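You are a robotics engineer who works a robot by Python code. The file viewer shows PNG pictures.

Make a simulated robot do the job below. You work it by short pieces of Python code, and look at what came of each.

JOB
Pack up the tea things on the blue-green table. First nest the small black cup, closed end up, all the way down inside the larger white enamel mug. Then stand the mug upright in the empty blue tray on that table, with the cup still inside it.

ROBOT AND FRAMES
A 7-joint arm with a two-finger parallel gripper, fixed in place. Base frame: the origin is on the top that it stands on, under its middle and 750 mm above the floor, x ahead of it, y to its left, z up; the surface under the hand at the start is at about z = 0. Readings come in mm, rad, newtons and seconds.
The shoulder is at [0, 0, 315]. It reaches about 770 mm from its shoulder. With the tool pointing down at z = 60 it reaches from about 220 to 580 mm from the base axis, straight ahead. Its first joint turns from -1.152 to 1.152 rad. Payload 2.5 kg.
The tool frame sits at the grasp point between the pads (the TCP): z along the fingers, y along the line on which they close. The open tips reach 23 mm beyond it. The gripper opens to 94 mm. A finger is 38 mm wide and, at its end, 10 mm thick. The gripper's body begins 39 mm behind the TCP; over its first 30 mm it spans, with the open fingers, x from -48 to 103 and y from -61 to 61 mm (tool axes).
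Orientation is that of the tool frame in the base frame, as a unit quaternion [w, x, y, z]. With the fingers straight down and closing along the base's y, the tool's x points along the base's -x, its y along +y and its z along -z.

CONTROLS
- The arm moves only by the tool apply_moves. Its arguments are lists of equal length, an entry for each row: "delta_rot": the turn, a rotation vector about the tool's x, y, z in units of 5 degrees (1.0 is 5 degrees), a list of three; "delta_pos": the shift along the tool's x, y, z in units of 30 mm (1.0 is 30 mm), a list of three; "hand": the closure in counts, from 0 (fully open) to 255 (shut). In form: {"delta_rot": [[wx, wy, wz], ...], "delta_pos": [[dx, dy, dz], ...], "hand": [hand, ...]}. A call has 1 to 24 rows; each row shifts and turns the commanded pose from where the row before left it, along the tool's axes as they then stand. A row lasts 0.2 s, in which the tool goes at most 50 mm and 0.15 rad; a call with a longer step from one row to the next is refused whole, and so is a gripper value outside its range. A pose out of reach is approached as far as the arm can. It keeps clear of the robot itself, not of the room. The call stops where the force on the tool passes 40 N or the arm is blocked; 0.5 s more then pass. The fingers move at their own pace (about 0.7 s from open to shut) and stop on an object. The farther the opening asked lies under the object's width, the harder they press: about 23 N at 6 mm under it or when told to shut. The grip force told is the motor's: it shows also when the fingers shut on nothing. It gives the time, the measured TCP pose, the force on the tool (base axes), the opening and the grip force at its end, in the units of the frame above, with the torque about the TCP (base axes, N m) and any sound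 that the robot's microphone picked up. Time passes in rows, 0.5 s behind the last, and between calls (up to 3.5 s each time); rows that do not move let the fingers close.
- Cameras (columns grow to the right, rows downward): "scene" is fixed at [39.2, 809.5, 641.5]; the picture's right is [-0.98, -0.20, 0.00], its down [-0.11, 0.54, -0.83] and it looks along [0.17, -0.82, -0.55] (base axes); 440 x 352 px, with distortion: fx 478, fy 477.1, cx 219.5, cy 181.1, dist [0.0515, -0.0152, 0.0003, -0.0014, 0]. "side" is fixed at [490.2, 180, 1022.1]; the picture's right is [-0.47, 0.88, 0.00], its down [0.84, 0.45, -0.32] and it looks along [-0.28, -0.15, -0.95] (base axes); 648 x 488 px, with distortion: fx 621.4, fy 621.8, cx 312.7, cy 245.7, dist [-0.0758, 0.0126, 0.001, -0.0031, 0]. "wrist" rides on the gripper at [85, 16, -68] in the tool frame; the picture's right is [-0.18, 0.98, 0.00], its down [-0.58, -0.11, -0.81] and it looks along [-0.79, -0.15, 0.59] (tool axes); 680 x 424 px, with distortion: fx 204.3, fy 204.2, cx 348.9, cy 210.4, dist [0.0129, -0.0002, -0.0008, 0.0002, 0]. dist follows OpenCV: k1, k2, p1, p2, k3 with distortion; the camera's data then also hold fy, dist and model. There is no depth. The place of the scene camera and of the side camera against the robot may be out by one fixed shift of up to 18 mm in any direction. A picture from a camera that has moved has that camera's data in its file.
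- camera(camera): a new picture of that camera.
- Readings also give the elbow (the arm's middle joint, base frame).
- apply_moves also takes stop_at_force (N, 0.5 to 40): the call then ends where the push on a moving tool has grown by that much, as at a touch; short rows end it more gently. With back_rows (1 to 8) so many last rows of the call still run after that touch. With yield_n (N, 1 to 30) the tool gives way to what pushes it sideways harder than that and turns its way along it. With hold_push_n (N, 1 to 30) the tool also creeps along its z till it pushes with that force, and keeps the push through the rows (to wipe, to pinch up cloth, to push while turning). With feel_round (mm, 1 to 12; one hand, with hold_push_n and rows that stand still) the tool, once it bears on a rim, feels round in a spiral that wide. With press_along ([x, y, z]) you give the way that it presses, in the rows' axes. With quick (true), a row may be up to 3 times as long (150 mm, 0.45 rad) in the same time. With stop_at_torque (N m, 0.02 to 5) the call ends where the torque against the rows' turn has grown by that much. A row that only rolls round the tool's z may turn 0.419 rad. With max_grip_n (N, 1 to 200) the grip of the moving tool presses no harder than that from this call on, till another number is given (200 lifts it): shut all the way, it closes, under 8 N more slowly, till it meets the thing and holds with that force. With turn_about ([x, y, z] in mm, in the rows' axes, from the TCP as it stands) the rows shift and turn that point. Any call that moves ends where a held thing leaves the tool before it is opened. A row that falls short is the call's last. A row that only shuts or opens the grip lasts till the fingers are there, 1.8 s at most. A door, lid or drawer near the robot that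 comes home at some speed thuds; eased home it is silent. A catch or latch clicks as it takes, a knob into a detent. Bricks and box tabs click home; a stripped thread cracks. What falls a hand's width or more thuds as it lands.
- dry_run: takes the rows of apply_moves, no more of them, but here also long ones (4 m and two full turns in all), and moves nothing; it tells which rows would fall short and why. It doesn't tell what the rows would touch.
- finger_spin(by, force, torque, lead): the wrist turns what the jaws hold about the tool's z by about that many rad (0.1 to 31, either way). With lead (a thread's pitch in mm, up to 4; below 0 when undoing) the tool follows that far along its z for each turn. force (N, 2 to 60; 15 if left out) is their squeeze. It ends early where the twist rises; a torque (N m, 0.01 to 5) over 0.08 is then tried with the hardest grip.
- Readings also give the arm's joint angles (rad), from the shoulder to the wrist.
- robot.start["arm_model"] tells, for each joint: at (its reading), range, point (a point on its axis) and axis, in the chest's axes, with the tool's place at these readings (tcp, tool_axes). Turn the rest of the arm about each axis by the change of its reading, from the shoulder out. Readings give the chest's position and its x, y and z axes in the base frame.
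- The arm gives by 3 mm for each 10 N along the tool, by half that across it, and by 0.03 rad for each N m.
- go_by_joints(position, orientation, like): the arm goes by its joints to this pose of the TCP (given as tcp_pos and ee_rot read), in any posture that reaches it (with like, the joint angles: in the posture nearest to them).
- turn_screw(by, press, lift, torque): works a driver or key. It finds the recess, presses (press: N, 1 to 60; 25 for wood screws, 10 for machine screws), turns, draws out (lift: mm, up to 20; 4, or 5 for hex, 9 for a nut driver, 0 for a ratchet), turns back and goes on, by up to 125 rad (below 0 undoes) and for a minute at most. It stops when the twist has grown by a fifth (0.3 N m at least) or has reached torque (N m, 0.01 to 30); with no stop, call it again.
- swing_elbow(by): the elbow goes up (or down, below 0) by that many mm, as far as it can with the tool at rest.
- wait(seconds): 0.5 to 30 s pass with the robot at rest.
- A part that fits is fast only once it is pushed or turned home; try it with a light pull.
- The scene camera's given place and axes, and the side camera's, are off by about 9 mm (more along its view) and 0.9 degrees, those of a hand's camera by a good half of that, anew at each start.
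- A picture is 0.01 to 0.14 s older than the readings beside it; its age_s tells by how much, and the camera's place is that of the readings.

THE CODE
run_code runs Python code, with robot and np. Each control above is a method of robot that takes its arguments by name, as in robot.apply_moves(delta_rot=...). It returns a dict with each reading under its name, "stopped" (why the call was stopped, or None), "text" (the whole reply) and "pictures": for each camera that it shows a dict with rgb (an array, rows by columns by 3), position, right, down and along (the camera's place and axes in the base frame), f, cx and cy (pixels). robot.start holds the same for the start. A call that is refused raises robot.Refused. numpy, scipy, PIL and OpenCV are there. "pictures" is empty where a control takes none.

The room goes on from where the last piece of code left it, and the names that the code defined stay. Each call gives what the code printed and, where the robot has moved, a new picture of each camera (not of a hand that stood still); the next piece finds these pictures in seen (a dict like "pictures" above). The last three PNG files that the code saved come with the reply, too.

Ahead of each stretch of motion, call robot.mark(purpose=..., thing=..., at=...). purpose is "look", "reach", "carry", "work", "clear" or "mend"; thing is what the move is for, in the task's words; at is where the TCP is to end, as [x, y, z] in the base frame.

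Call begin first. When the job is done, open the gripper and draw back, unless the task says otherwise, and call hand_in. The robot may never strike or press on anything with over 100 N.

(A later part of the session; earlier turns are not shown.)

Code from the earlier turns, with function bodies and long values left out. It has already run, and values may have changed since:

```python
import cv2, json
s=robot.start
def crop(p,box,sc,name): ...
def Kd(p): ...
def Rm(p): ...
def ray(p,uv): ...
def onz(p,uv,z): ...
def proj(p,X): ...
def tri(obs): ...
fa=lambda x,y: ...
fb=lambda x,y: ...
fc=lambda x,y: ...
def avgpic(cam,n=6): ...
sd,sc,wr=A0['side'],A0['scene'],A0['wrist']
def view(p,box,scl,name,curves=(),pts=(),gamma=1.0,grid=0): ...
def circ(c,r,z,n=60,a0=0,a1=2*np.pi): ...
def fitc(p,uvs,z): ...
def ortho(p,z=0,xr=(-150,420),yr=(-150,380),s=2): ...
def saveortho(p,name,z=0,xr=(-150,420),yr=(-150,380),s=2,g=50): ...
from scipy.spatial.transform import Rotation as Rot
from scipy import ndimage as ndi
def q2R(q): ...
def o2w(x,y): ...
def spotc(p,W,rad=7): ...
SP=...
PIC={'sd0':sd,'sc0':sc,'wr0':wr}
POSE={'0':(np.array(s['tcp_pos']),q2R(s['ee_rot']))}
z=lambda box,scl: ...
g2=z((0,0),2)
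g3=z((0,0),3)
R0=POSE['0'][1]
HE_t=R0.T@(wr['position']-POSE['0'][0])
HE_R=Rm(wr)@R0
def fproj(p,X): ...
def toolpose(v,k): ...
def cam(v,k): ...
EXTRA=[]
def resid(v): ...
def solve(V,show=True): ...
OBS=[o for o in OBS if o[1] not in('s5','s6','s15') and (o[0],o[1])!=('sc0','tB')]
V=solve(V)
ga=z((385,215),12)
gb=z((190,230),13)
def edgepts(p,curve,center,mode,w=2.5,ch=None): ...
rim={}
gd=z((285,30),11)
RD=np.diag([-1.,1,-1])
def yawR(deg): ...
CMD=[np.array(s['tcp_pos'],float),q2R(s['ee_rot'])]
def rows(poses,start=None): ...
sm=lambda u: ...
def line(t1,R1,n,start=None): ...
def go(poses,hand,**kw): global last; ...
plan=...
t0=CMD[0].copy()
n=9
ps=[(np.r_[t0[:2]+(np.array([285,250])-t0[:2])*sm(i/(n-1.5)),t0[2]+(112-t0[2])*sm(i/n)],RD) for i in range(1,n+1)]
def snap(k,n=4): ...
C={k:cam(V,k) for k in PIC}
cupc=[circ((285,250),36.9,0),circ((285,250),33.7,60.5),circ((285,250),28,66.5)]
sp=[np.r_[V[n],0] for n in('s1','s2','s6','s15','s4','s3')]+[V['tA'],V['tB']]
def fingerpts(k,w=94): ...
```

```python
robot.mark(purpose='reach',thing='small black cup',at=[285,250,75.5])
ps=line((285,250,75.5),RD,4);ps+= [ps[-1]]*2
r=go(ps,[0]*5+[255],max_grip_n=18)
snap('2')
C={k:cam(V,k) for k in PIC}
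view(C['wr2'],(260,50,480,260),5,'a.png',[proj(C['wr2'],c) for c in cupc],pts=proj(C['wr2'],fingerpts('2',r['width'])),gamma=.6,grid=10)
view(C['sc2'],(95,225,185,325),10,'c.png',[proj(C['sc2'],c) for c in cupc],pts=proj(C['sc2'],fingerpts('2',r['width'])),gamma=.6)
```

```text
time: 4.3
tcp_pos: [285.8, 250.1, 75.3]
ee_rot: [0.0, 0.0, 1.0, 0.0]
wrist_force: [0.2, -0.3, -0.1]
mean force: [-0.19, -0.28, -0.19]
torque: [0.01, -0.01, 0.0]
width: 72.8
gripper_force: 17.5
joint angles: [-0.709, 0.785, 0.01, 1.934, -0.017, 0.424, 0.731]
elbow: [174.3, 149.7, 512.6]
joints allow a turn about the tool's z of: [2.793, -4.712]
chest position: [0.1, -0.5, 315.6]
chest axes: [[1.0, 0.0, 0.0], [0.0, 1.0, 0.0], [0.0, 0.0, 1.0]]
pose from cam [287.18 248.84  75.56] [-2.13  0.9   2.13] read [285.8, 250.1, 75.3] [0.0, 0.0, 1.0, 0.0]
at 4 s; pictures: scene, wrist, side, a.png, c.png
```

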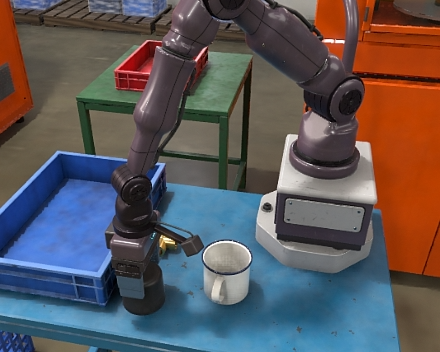

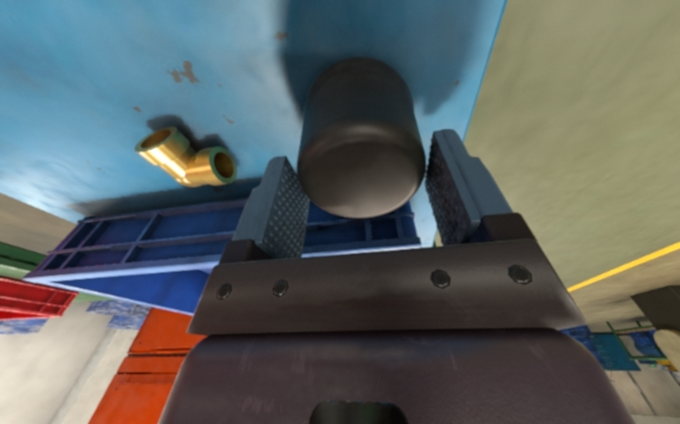

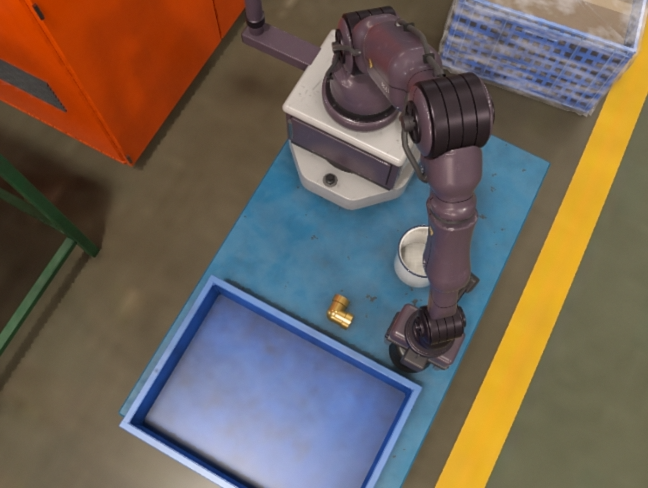

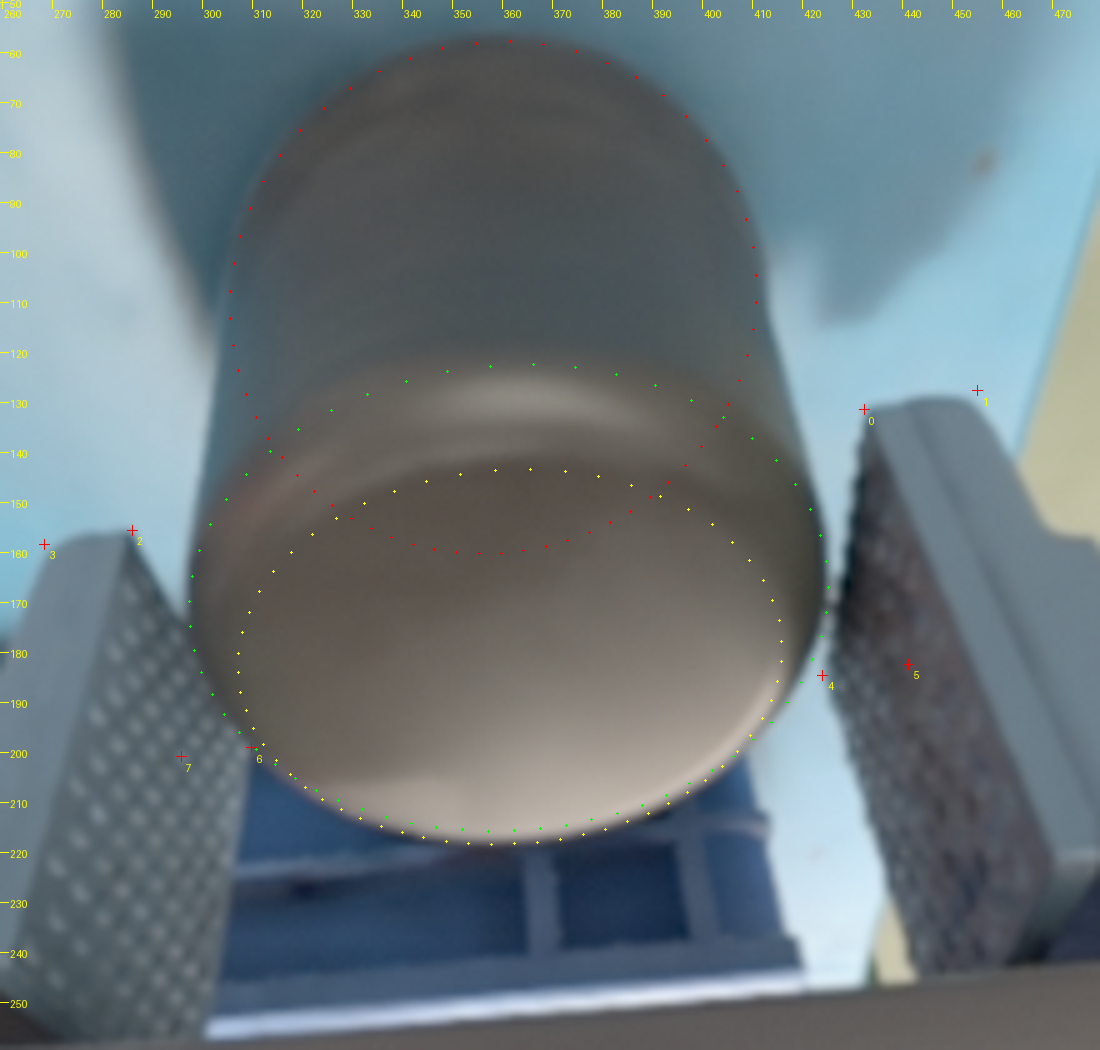

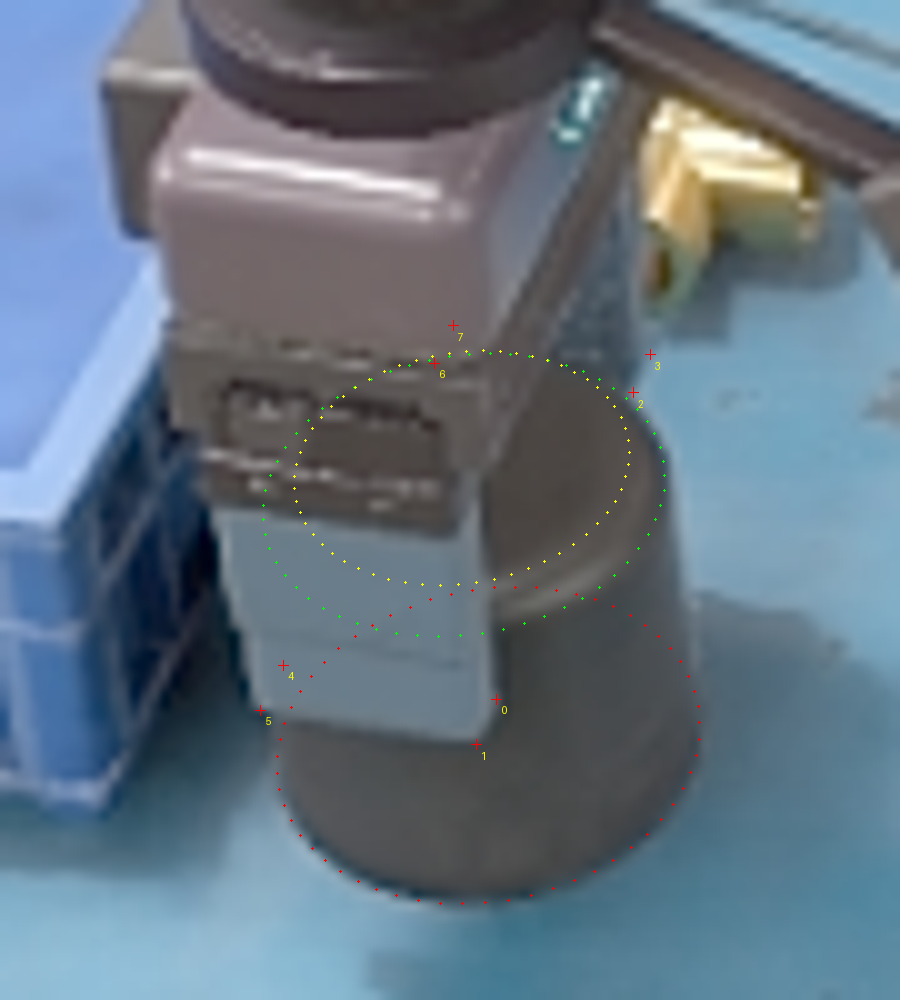

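```python
print('handle',tri([(C['sd0'],ga(915,762)),(C['sc0'],gb(330,830))]))
def trap(u,a=.25):
    u=np.clip(u,0,1);v=1/(1-a)
    return v*u*u/(2*a) if u<a else (1-v*(1-u)**2/(2*a) if u>1-a else v*(u-a/2))
YAW=-85
MUG=np.array([147.2,195.0])
t0=CMD[0].copy();n=15
ps=[(np.r_[t0[:2]+(MUG-t0[:2])*sm((i-2.5)/(n-2.5)),t0[2]+(178-t0[2])*sm(i/8)-10*sm((i-10)/5)],yawR(YAW*trap((i-1)/(n-1)))) for i in range(1,n+1)]
for p,_ in ps: print(p,round(np.linalg.norm(p[:2]-MUG)))
d=robot.dry_run(**rows(ps),hand=[255]*n);print(d['text'])
if 'every row is in reach' in d['text']:
    robot.mark(purpose='carry',thing='small black cup',at=[147.2,195,105])
    r=go(ps,255)
```

```text
handle (array([153.59, 266.42,  58.51]), [0.6, 0.6])
[285.  250.   79.9] 148
[285.   250.    91.52] 148
[284.36 249.74 107.93] 148
[279.52 247.81 126.75] 142
[270.67 244.28 145.57] 133
[258.64 239.48 161.98] 120
[244.28 233.75 173.6 ] 105
[228.44 227.43 178.  ] 87
[211.97 220.85 178.  ] 70
[195.71 214.36 178.  ] 52
[180.5  208.29 176.96] 36
[167.2  202.98 174.48] 22
[156.65 198.77 171.52] 10
[149.7  196.   169.04] 3
[147.2 195.  168. ] 0
every row is in reach
time: 7.7
tcp_pos: [146.5, 195.9, 167.9]
ee_rot: [0.001, 0.676, 0.737, 0.0]
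wrist_force: [-0.8, 0.6, -0.9]
torque: [0.0, 0.02, -0.02]
width: 72.8
gripper_force: 17.9
joint angles: [-0.956, 0.237, -0.03, 2.482, 0.012, 0.422, 2.4]
elbow: [56.9, 78.4, 602.4]
joints allow a turn about the tool's z of: [0.698, -6.283]
chest position: [0.1, -0.5, 315.6]
chest axes: [[1.0, 0.0, 0.0], [0.0, 1.0, 0.0], [0.0, 0.0, 1.0]]
at 8 s; pictures: scene, wrist, side
```

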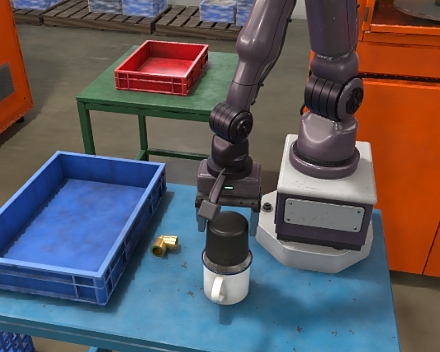

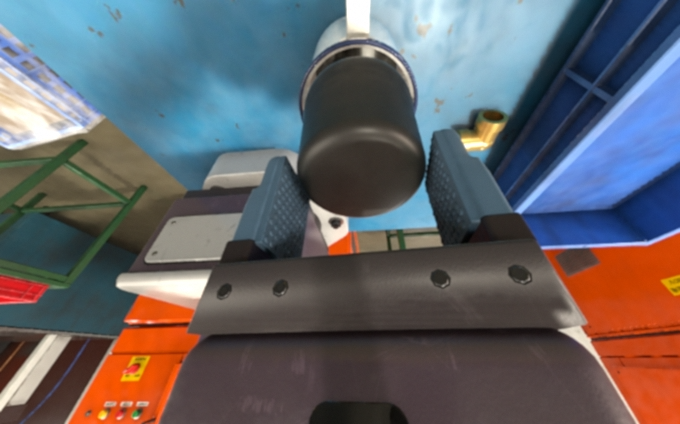

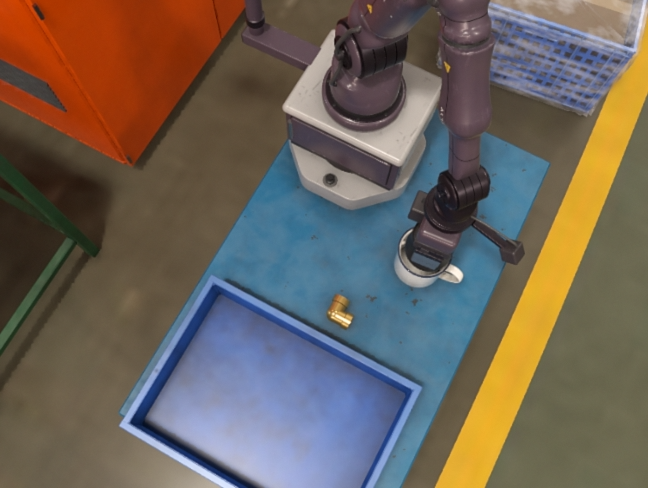

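```python
snap('3',6)
C={k:cam(V,k) for k in PIC}
t2,R2=toolpose(V,'2');t3,R3=toolpose(V,'3')
held=[(c-t2)@R2@R3.T+t3 for c in cupc]
print('held base centre',held[0].mean(0))
mugc=[circ(MUG,43.5,78.3),circ(MUG,40.5,3)]
view(C['wr3'],(280,0,450,225),6,'a.png',[proj(C['wr3'],c) for c in held+mugc],gamma=.7,grid=10)
view(C['sc3'],(185,190,270,310),11,'b.png',[proj(C['sc3'],c) for c in held+mugc],pts=proj(C['sc3'],fingerpts('3',r['width'])),gamma=.7)
names=[n for n in SP]
view(C['wr3'],(0,0,680,300),3,'c.png',pts=proj(C['wr3'],[np.r_[V[n],0] for n in names]+[V['bolt'],V['tB'],V['tC']]))
print(list(enumerate(names)))
```

```text
pose from cam [144.54 194.93 167.44] [-1.34  1.96  0.72] read [146.5, 195.9, 167.9] [0.001, 0.676, 0.737, 0.0]
held base centre [146.46 196.43  92.6 ]
[(0, 's0'), (1, 's1'), (2, 's2'), (3, 's3'), (4, 's4'), (5, 's5'), (6, 's6'), (7, 's8'), (8, 's9'), (9, 's10'), (10, 's11'), (11, 's12'), (12, 's13'), (13, 's14'), (14, 's15')]
at 8 s; pictures: a.png, b.png
```

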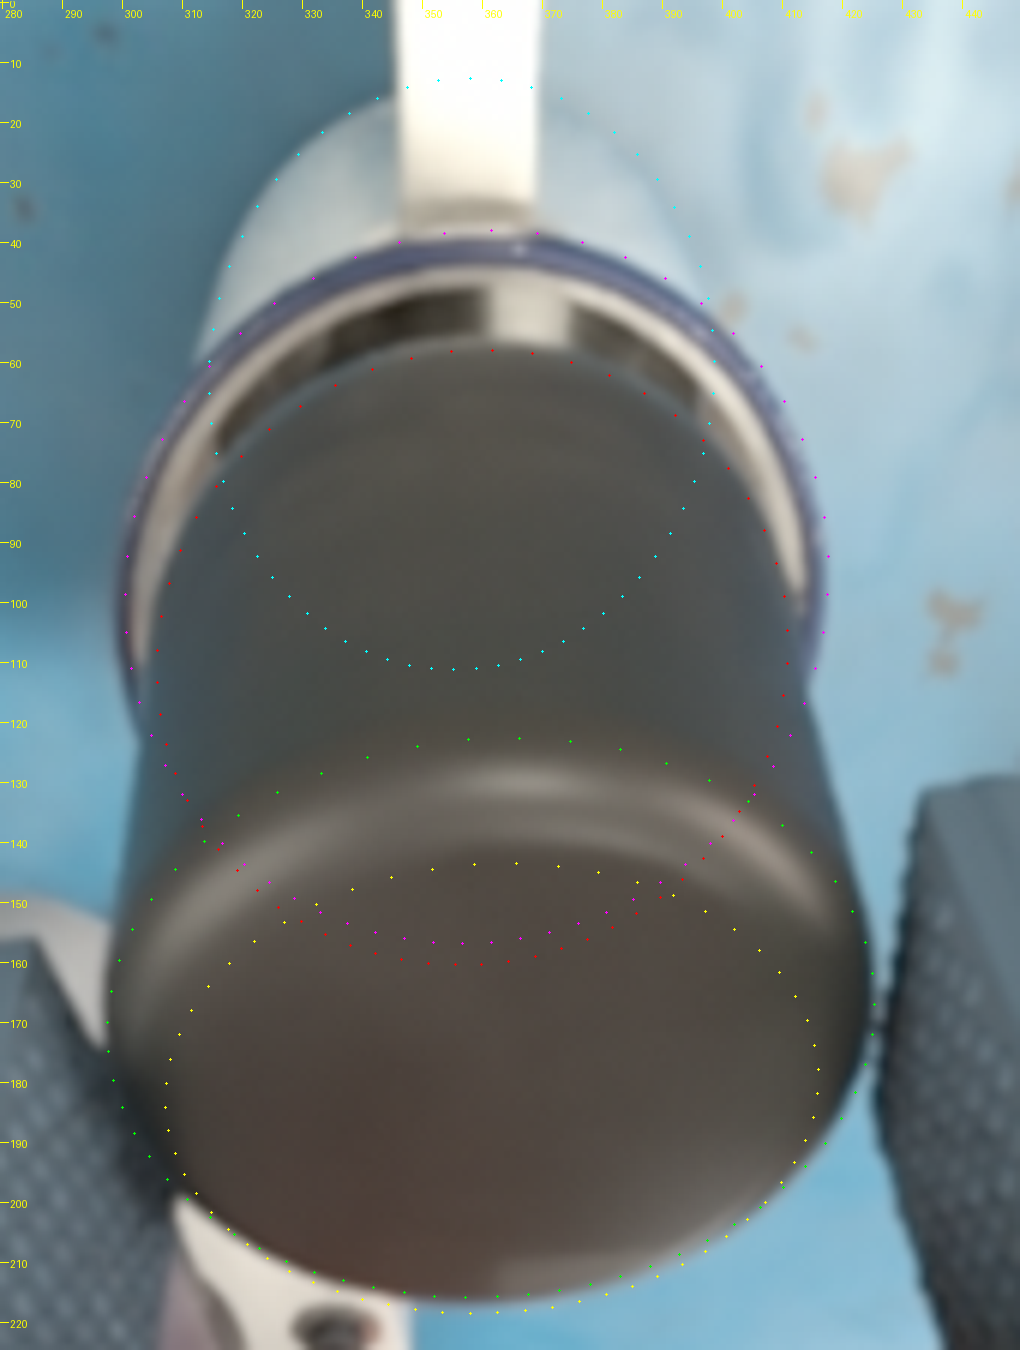

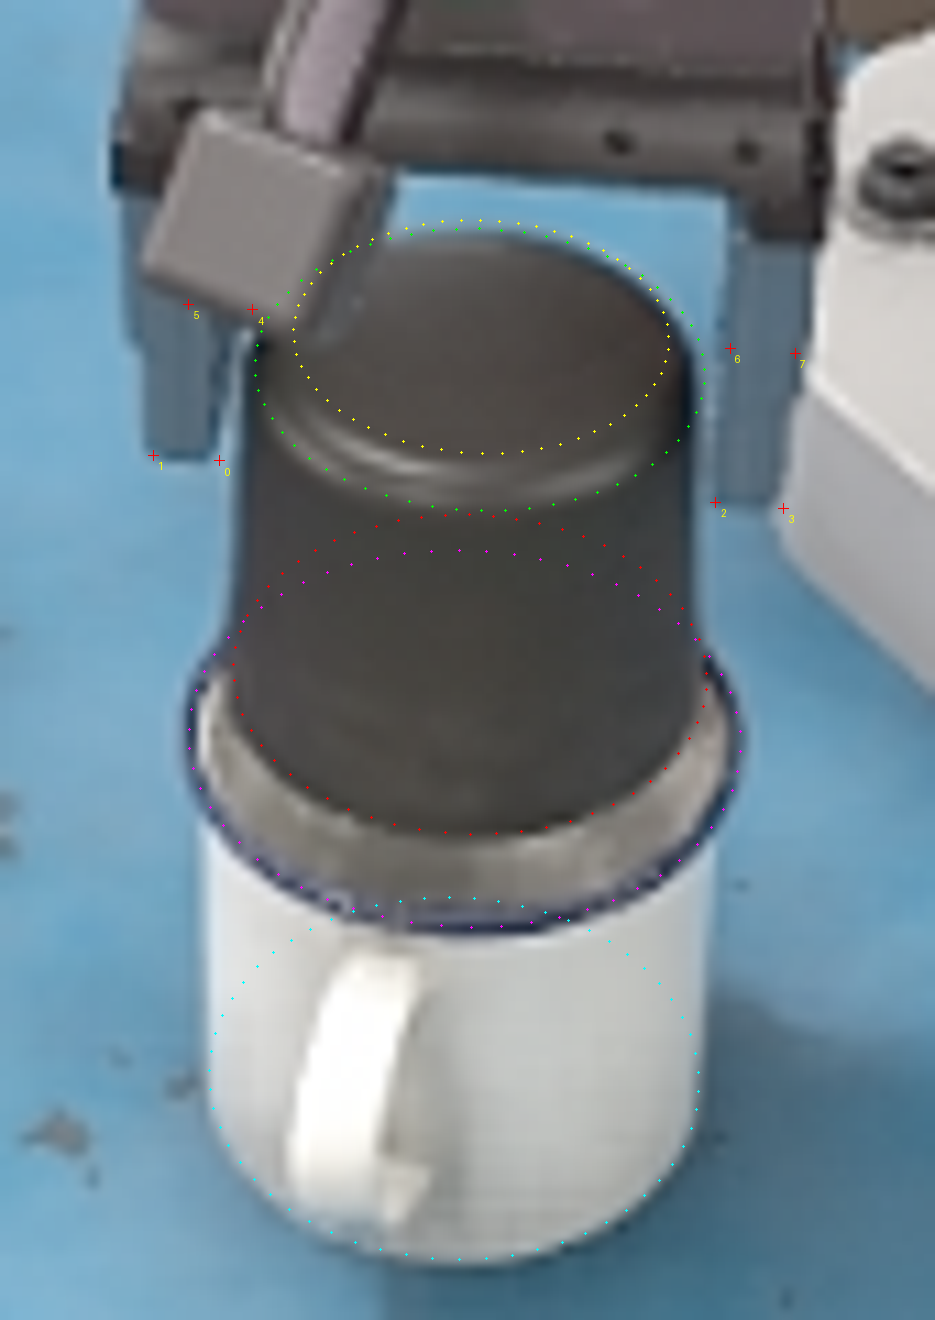

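```python
for k,ns in(('wr1',['s1','s2']),('wr2',['s1','s2']),('wr3',['s0','s1','s3','s10','s11','s12','s13','s14','s8'])):
    for n in ns:
        uv0=proj(C[k],np.r_[V[n],0])[0]
        if not(10<uv0[0]<670 and 12<uv0[1]<300): print('skip',k,n);continue
        uv,c=spotc(C[k],np.r_[V[n],0],SP[n][3]);print(k,n,c-V[n])
        if np.linalg.norm(c-V[n])<5: OBS.append((k,n,uv,.7))
h1=z((280,0),6);h2=z((185,190),11)
OBS.append(('wr1','tA',g3(1231,615),.8));OBS.append(('wr1','tB',g3(171,735),1))
# rim centre line (blue band)
cv=proj(C['wr3'],circ(MUG+[-.7,-1.3],43,78.3,30,np.radians(0),np.radians(175)))
rim['wr3']=edgepts(C['wr3'],cv,np.array([358,100]),'dark',3.5,ch=lambda im:im[...,:2].mean(2))
V['mug']=np.array([147.,195,78,43.3]);V['rb']=np.zeros(1)
def mugres(v,C):
    m=v['mug'];out={'rb':v['rb']/1.}
    for k in rim:
        K,d=Kd(C[k]);x=cv2.undistortPoints(rim[k][:,None,:],K,d)[:,0];dv=np.c_[x,np.ones(len(x))]@np.array([C[k]['right'],C[k]['down'],C[k]['along']]);o=C[k]['position']
        X=o+dv*((m[2]-o[2])/dv[:,2])[:,None];out['rim'+k]=(np.linalg.norm(X[:,:2]-m[:2],axis=1)-m[3]-(v['rb'][0] if k[0]=='s' else 0))/.8
    return out
EXTRA[:]=[mugres]
V=solve(V)
C={k:cam(V,k) for k in PIC}
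t3,R3=toolpose(V,'3');m=V['mug']
print('tool',t3)
for k in rim: print(k,fitc(C[k],rim[k],m[2]))
cb={}
for k,a0,a1 in(('wr3',15,160),('sc3',20,175)):
    cv=proj(C[k],circ((146.6,196.3),37,92.6,30,np.radians(a0),np.radians(a1)))
    cb[k]=edgepts(C[k],cv,proj(C[k],[146.6,196.3,92.6])[0],'up',3)
cb['wr3']=np.array([q for q in cb['wr3'] if q[0]<316 or q[0]>396 or 362<q[0]<373])
for zz in(91,92,93,94): print(zz,[fitc(C[k],cb[k],zz) for k in cb])
view(C['wr3'],(290,20,430,130),8,'a.png',[rim['wr3'],cb['wr3'],proj(C['wr3'],circ(m,44.7,m[2])),proj(C['wr3'],circ(m,39,m[2]-4))],gamma=.7)
view(C['sd3'],(385,215,480,305),12,'b.png',[proj(C['sd3'],circ((146.6,196.3),37,92.6)),proj(C['sd3'],circ(m,m[3],m[2]))],pts=proj(C['sd3'],fingerpts('3',72.8)),gamma=.7)
```

```text
wr1 s1 [0.5 0.8]
wr1 s2 [ 0.61 -0.54]
wr2 s1 [-0.31  0.41]
wr2 s2 [-0.56 -1.07]
wr3 s0 [-1.61 -0.74]
wr3 s1 [-1.95 -0.45]
wr3 s3 [-16.63   2.89]
wr3 s10 [-1.86 -1.82]
wr3 s11 [-1.09 -1.05]
wr3 s12 [-2.24 -0.8 ]
wr3 s13 [-0.38 -1.13]
wr3 s14 [-1.01 -0.87]
skip wr3 s8
sd [11.31 -0.13 -5.35  0.6  -2.35  7.34] +- [3.01 4.21 2.96 3.39 3.96 1.91]
sc [  4.76  -2.8    4.34  -1.16 -12.35   9.92] +- [2.73 2.16 2.46 2.65 3.11 1.84]
wr [-4.96 -8.85  2.32  0.91  2.54 -2.83] +- [0.67 0.41 0.64 2.84 2.59 1.99]
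pose0 [-0.04 -0.17  0.   -0.7  -0.77 -0.19] +- [0.37 0.38 0.38 1.62 1.83 1.64]
ring [ 66.22 179.5 ] +- [0.77 1.17]
fing [18.52 22.83  0.82] +- [0.3  0.6  0.35]
tA [341.26 283.57  73.63] +- [0.91 0.66 1.03]
tB [343.24 -83.68  73.85] +- [1.02 1.45 1.33]
tC [605.04 -81.96  75.5 ] +- [1.77 1.93 2.71]
bolt [98.95 -0.34 47.67] +- [1.13 0.55 1.92]
pose1 [-0.44  0.01 -0.03 -0.38  1.17  0.37] +- [0.39 0.34 0.38 1.82 2.1  1.74]
pose2 [ 0.21  0.23  0.02  0.29 -0.35 -0.34] +- [0.36 0.38 0.38 1.93 1.98 1.93]
pose3 [ 0.28 -0.06  0.03  0.17 -0.99  0.32] +- [0.38 0.37 0.36 1.89 1.87 1.74]
mug [146.84 194.77  78.48  43.01] +- [0.38 0.43 0.55 0.31]
rb [0.58] +- [0.32]
big {'prior': 0.8, 'rimsc0': 1.17} cost 45.56512752141402 306
tool [146.78 195.84 167.93]
sd0 (array([146.84, 194.76]), np.float64(87.2), 0.26)
sc0 (array([146.75, 194.51]), np.float64(87.5), 0.91)
wr3 (array([146.8 , 195.04]), np.float64(85.7), 0.48)
91 [(array([146.7 , 195.21]), np.float64(77.3), 0.07), (array([147.85, 194.51]), np.float64(76.6), 0.71)]
92 [(array([146.71, 195.79]), np.float64(76.7), 0.07), (array([147.67, 195.62]), np.float64(76.5), 0.71)]
93 [(array([146.72, 196.38]), np.float64(76.2), 0.07), (array([147.48, 196.72]), np.float64(76.3), 0.71)]
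94 [(array([146.73, 196.96]), np.float64(75.6), 0.07), (array([147.29, 197.82]), np.float64(76.2), 0.71)]
at 8 s; pictures: a.png, b.png
```

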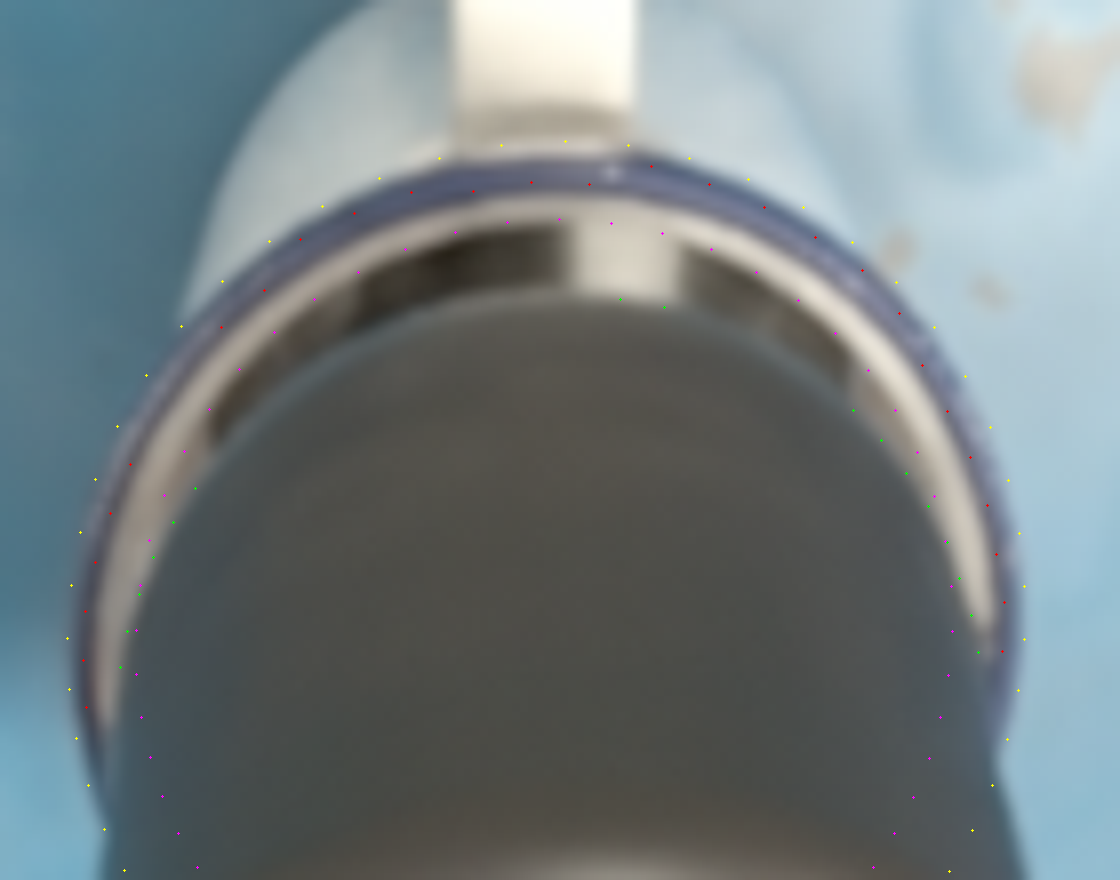

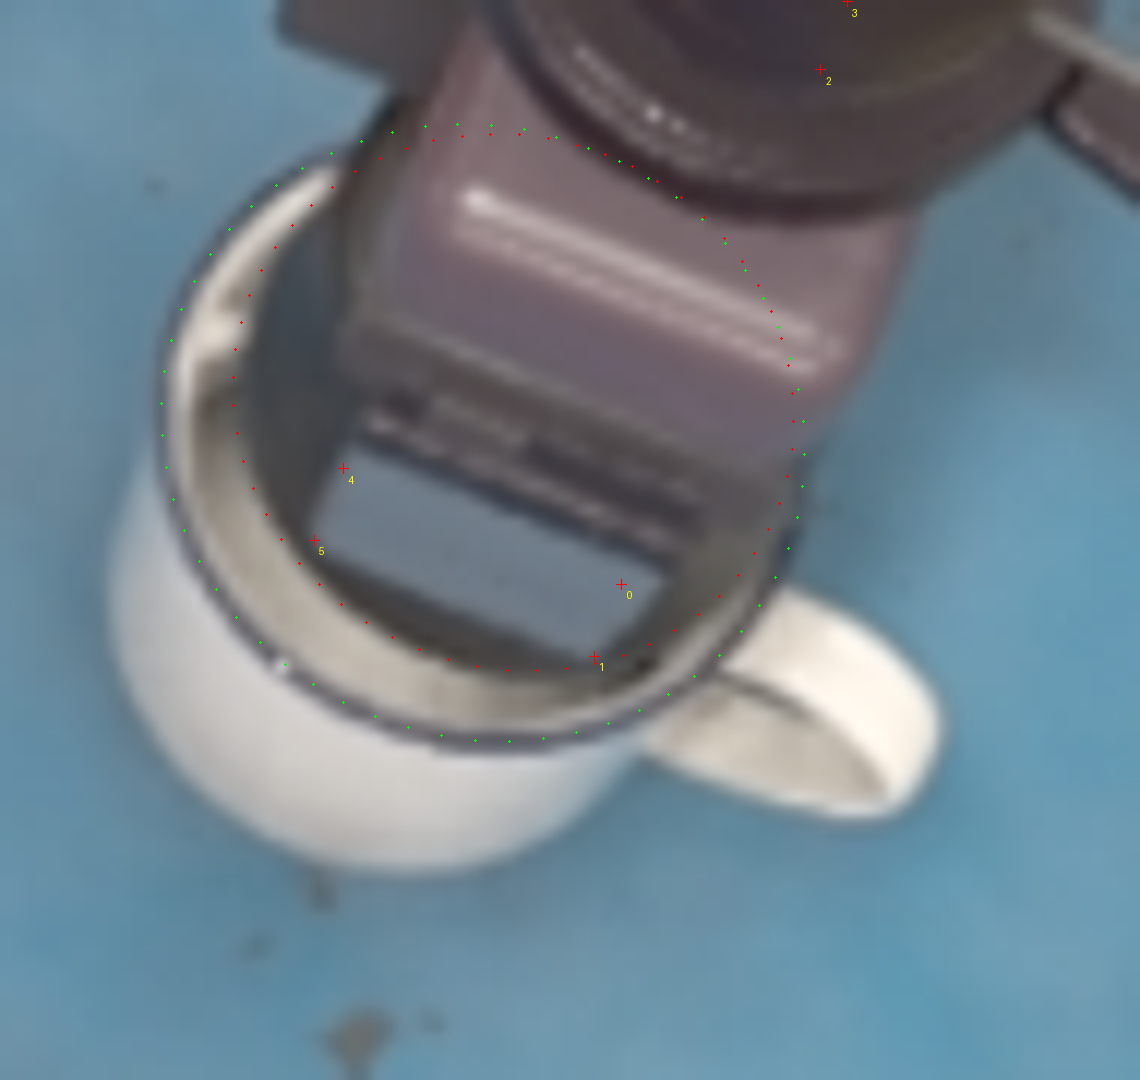

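```python
tx=CMD[0][:2]+[-.3,-1.4]
robot.mark(purpose='carry',thing='small black cup',at=[float(tx[0]),float(tx[1]),104.5])
zs=[165,161]+list(np.linspace(156.5,107,11))+[104.5]
ps=[(np.r_[tx,zz],CMD[1]) for zz in zs]
r=go(ps,255,stop_at_force=4)
snap('4')
C={k:cam(V,k) for k in PIC}
view(C['wr4'],(240,20,490,260),5,'a.png',[proj(C['wr4'],circ(m,43,m[2]))],gamma=.7)
view(C['sc4'],(185,200,270,310),11,'b.png',[proj(C['sc4'],circ(m,43.5,m[2]))],pts=proj(C['sc4'],fingerpts('4',r['width'])),gamma=.7)
```

```text
time: 10.9
tcp_pos: [146.2, 192.8, 104.0]
ee_rot: [0.0, 0.676, 0.737, -0.001]
wrist_force: [-0.4, -0.2, -0.3]
torque: [0.01, -0.04, 0.01]
width: 72.8
gripper_force: 17.4
joint angles: [-0.941, 0.494, -0.017, 2.482, 0.038, 0.168, 2.37]
elbow: [99.5, 132.7, 565.6]
joints allow a turn about the tool's z of: [1.047, -6.283]
chest position: [0.1, -0.5, 315.6]
chest axes: [[1.0, 0.0, 0.0], [0.0, 1.0, 0.0], [0.0, 0.0, 1.0]]
pose from cam [144.46 192.69 105.64] [0.06 0.06 2.82] read [146.2, 192.8, 104.0] [0.0, 0.676, 0.737, -0.001]
at 11 s; pictures: scene, wrist, side, a.png, b.png
```

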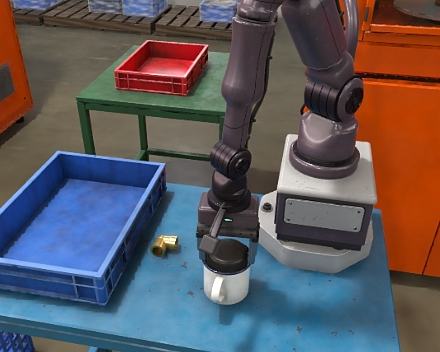

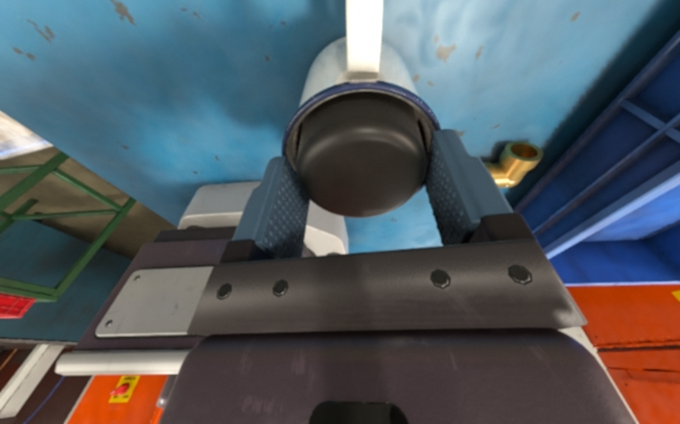

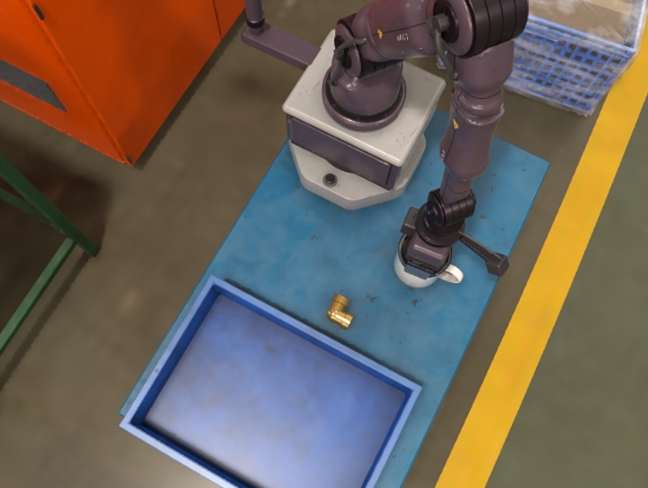

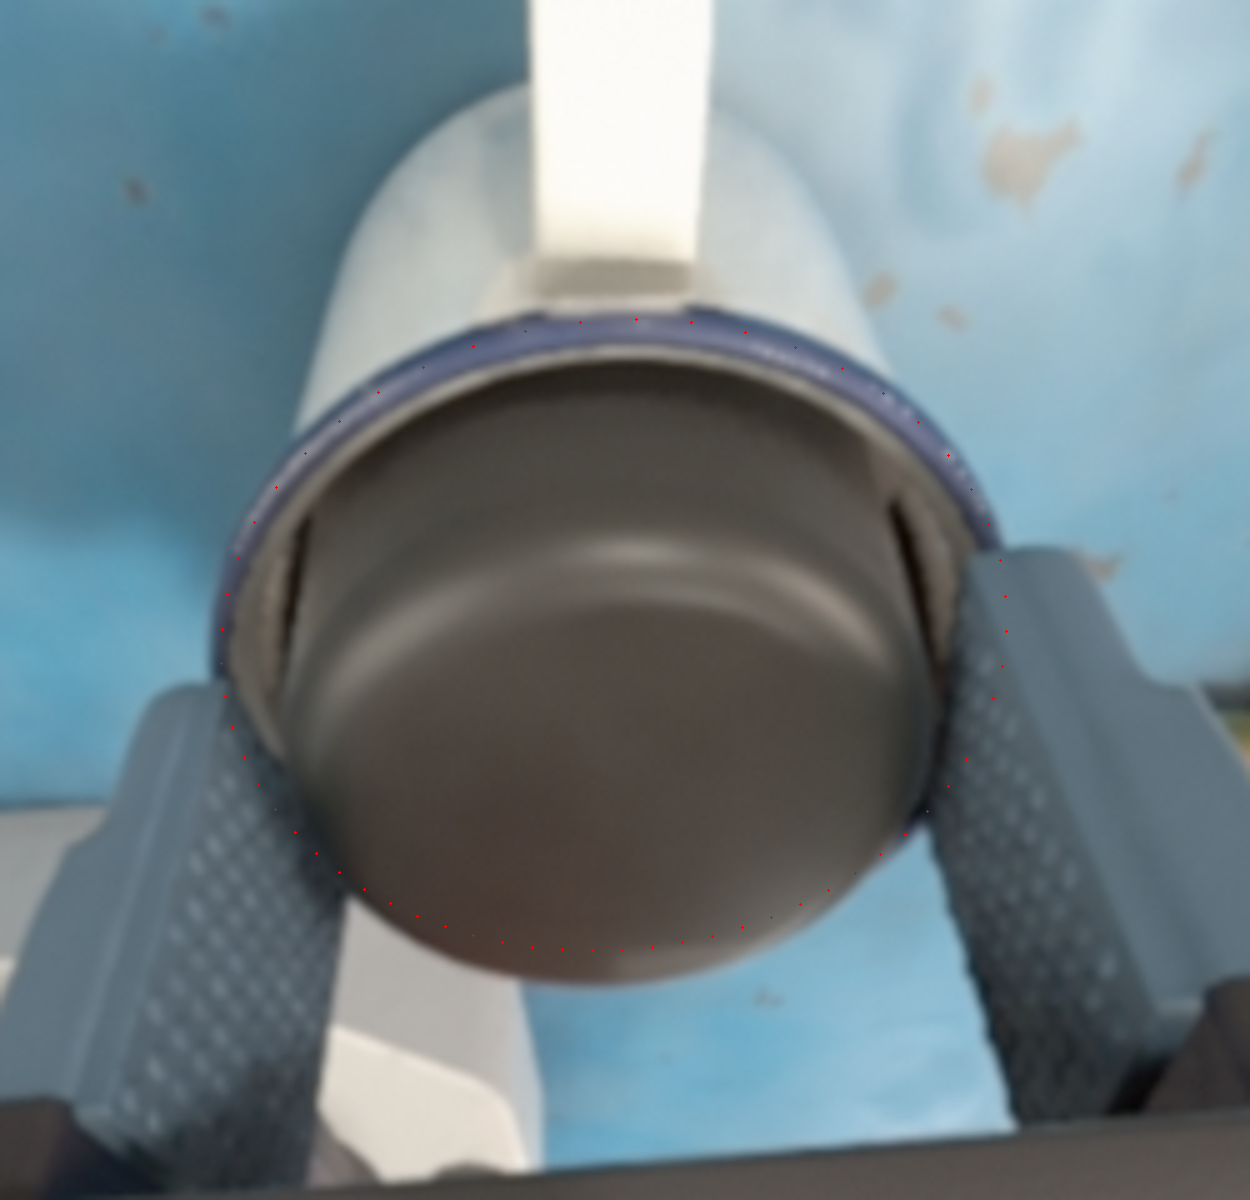

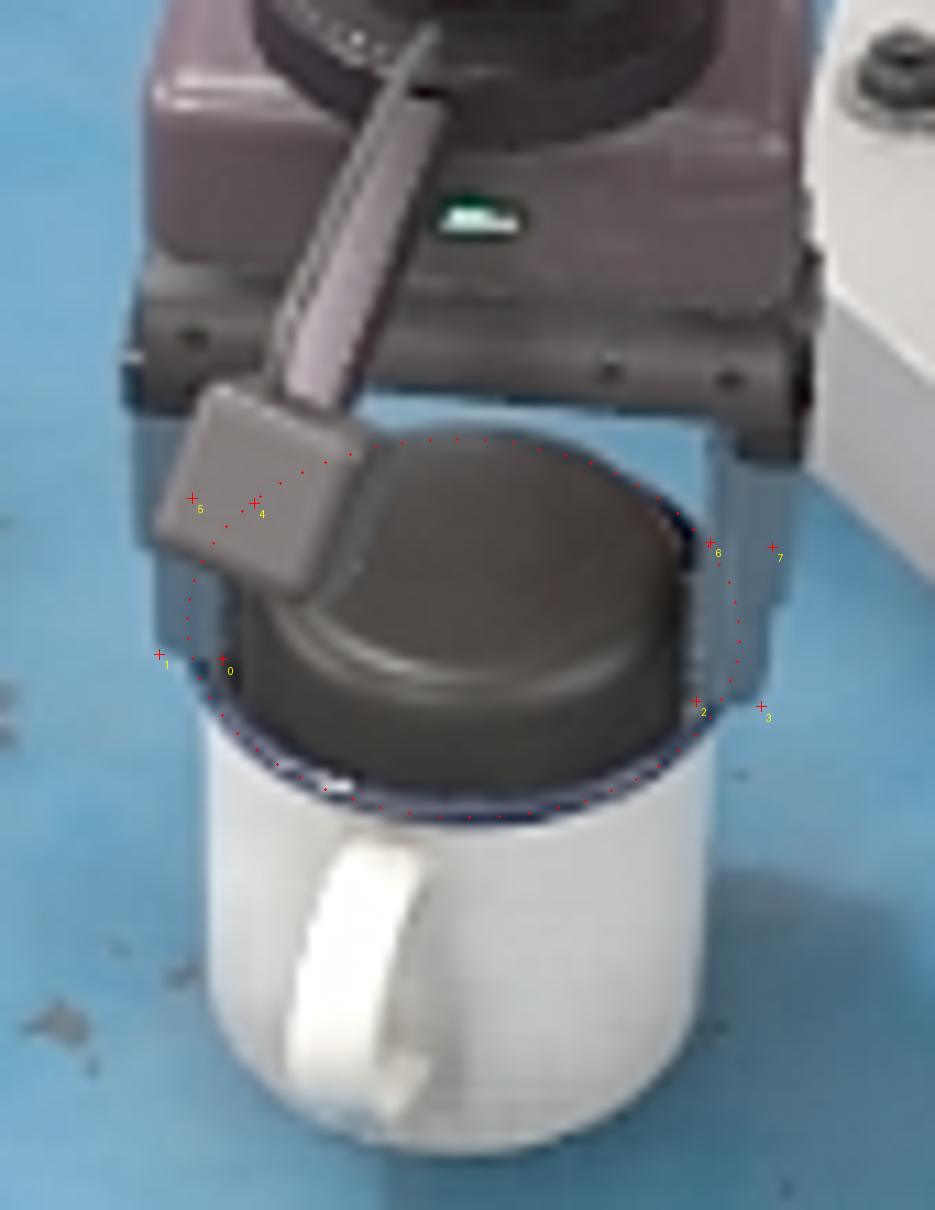

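```python
robot.mark(purpose='clear',thing='small black cup',at=[float(x) for x in CMD[0]])
ps=[(CMD[0].copy(),CMD[1])]*3
r=go(ps,[48,24,0])
snap('5')
C={k:cam(V,k) for k in PIC}
view(C['wr5'],(240,20,490,260),5,'a.png',[proj(C['wr5'],circ(m,43,m[2])),proj(C['wr5'],circ(m,28,70))],gamma=.7)
view(C['sc5'],(185,200,270,310),11,'b.png',[proj(C['sc5'],circ(m,43.5,m[2])),proj(C['sc5'],circ(m,28,70))],pts=proj(C['sc5'],fingerpts('5',r['width'])),gamma=.7)
```

```text
time: 12.1
tcp_pos: [146.2, 192.9, 104.0]
ee_rot: [0.0, 0.676, 0.737, -0.001]
wrist_force: [-0.1, -1.3, -0.4]
mean force: [-0.19, -0.16, -0.29]
torque: [0.03, -0.02, 0.0]
width: 93.7
gripper_force: 0.0
joint angles: [-0.941, 0.494, -0.017, 2.482, 0.038, 0.168, 2.37]
elbow: [99.5, 132.7, 565.6]
joints allow a turn about the tool's z of: [1.047, -6.283]
chest position: [0.1, -0.5, 315.6]
chest axes: [[1.0, 0.0, 0.0], [0.0, 1.0, 0.0], [0.0, 0.0, 1.0]]
pose from cam [144.49 192.7  105.62] [ 0.23 -0.15  2.92] read [146.2, 192.9, 104.0] [0.0, 0.676, 0.737, -0.001]
at 12 s; pictures: scene, wrist, side, a.png, b.png
```

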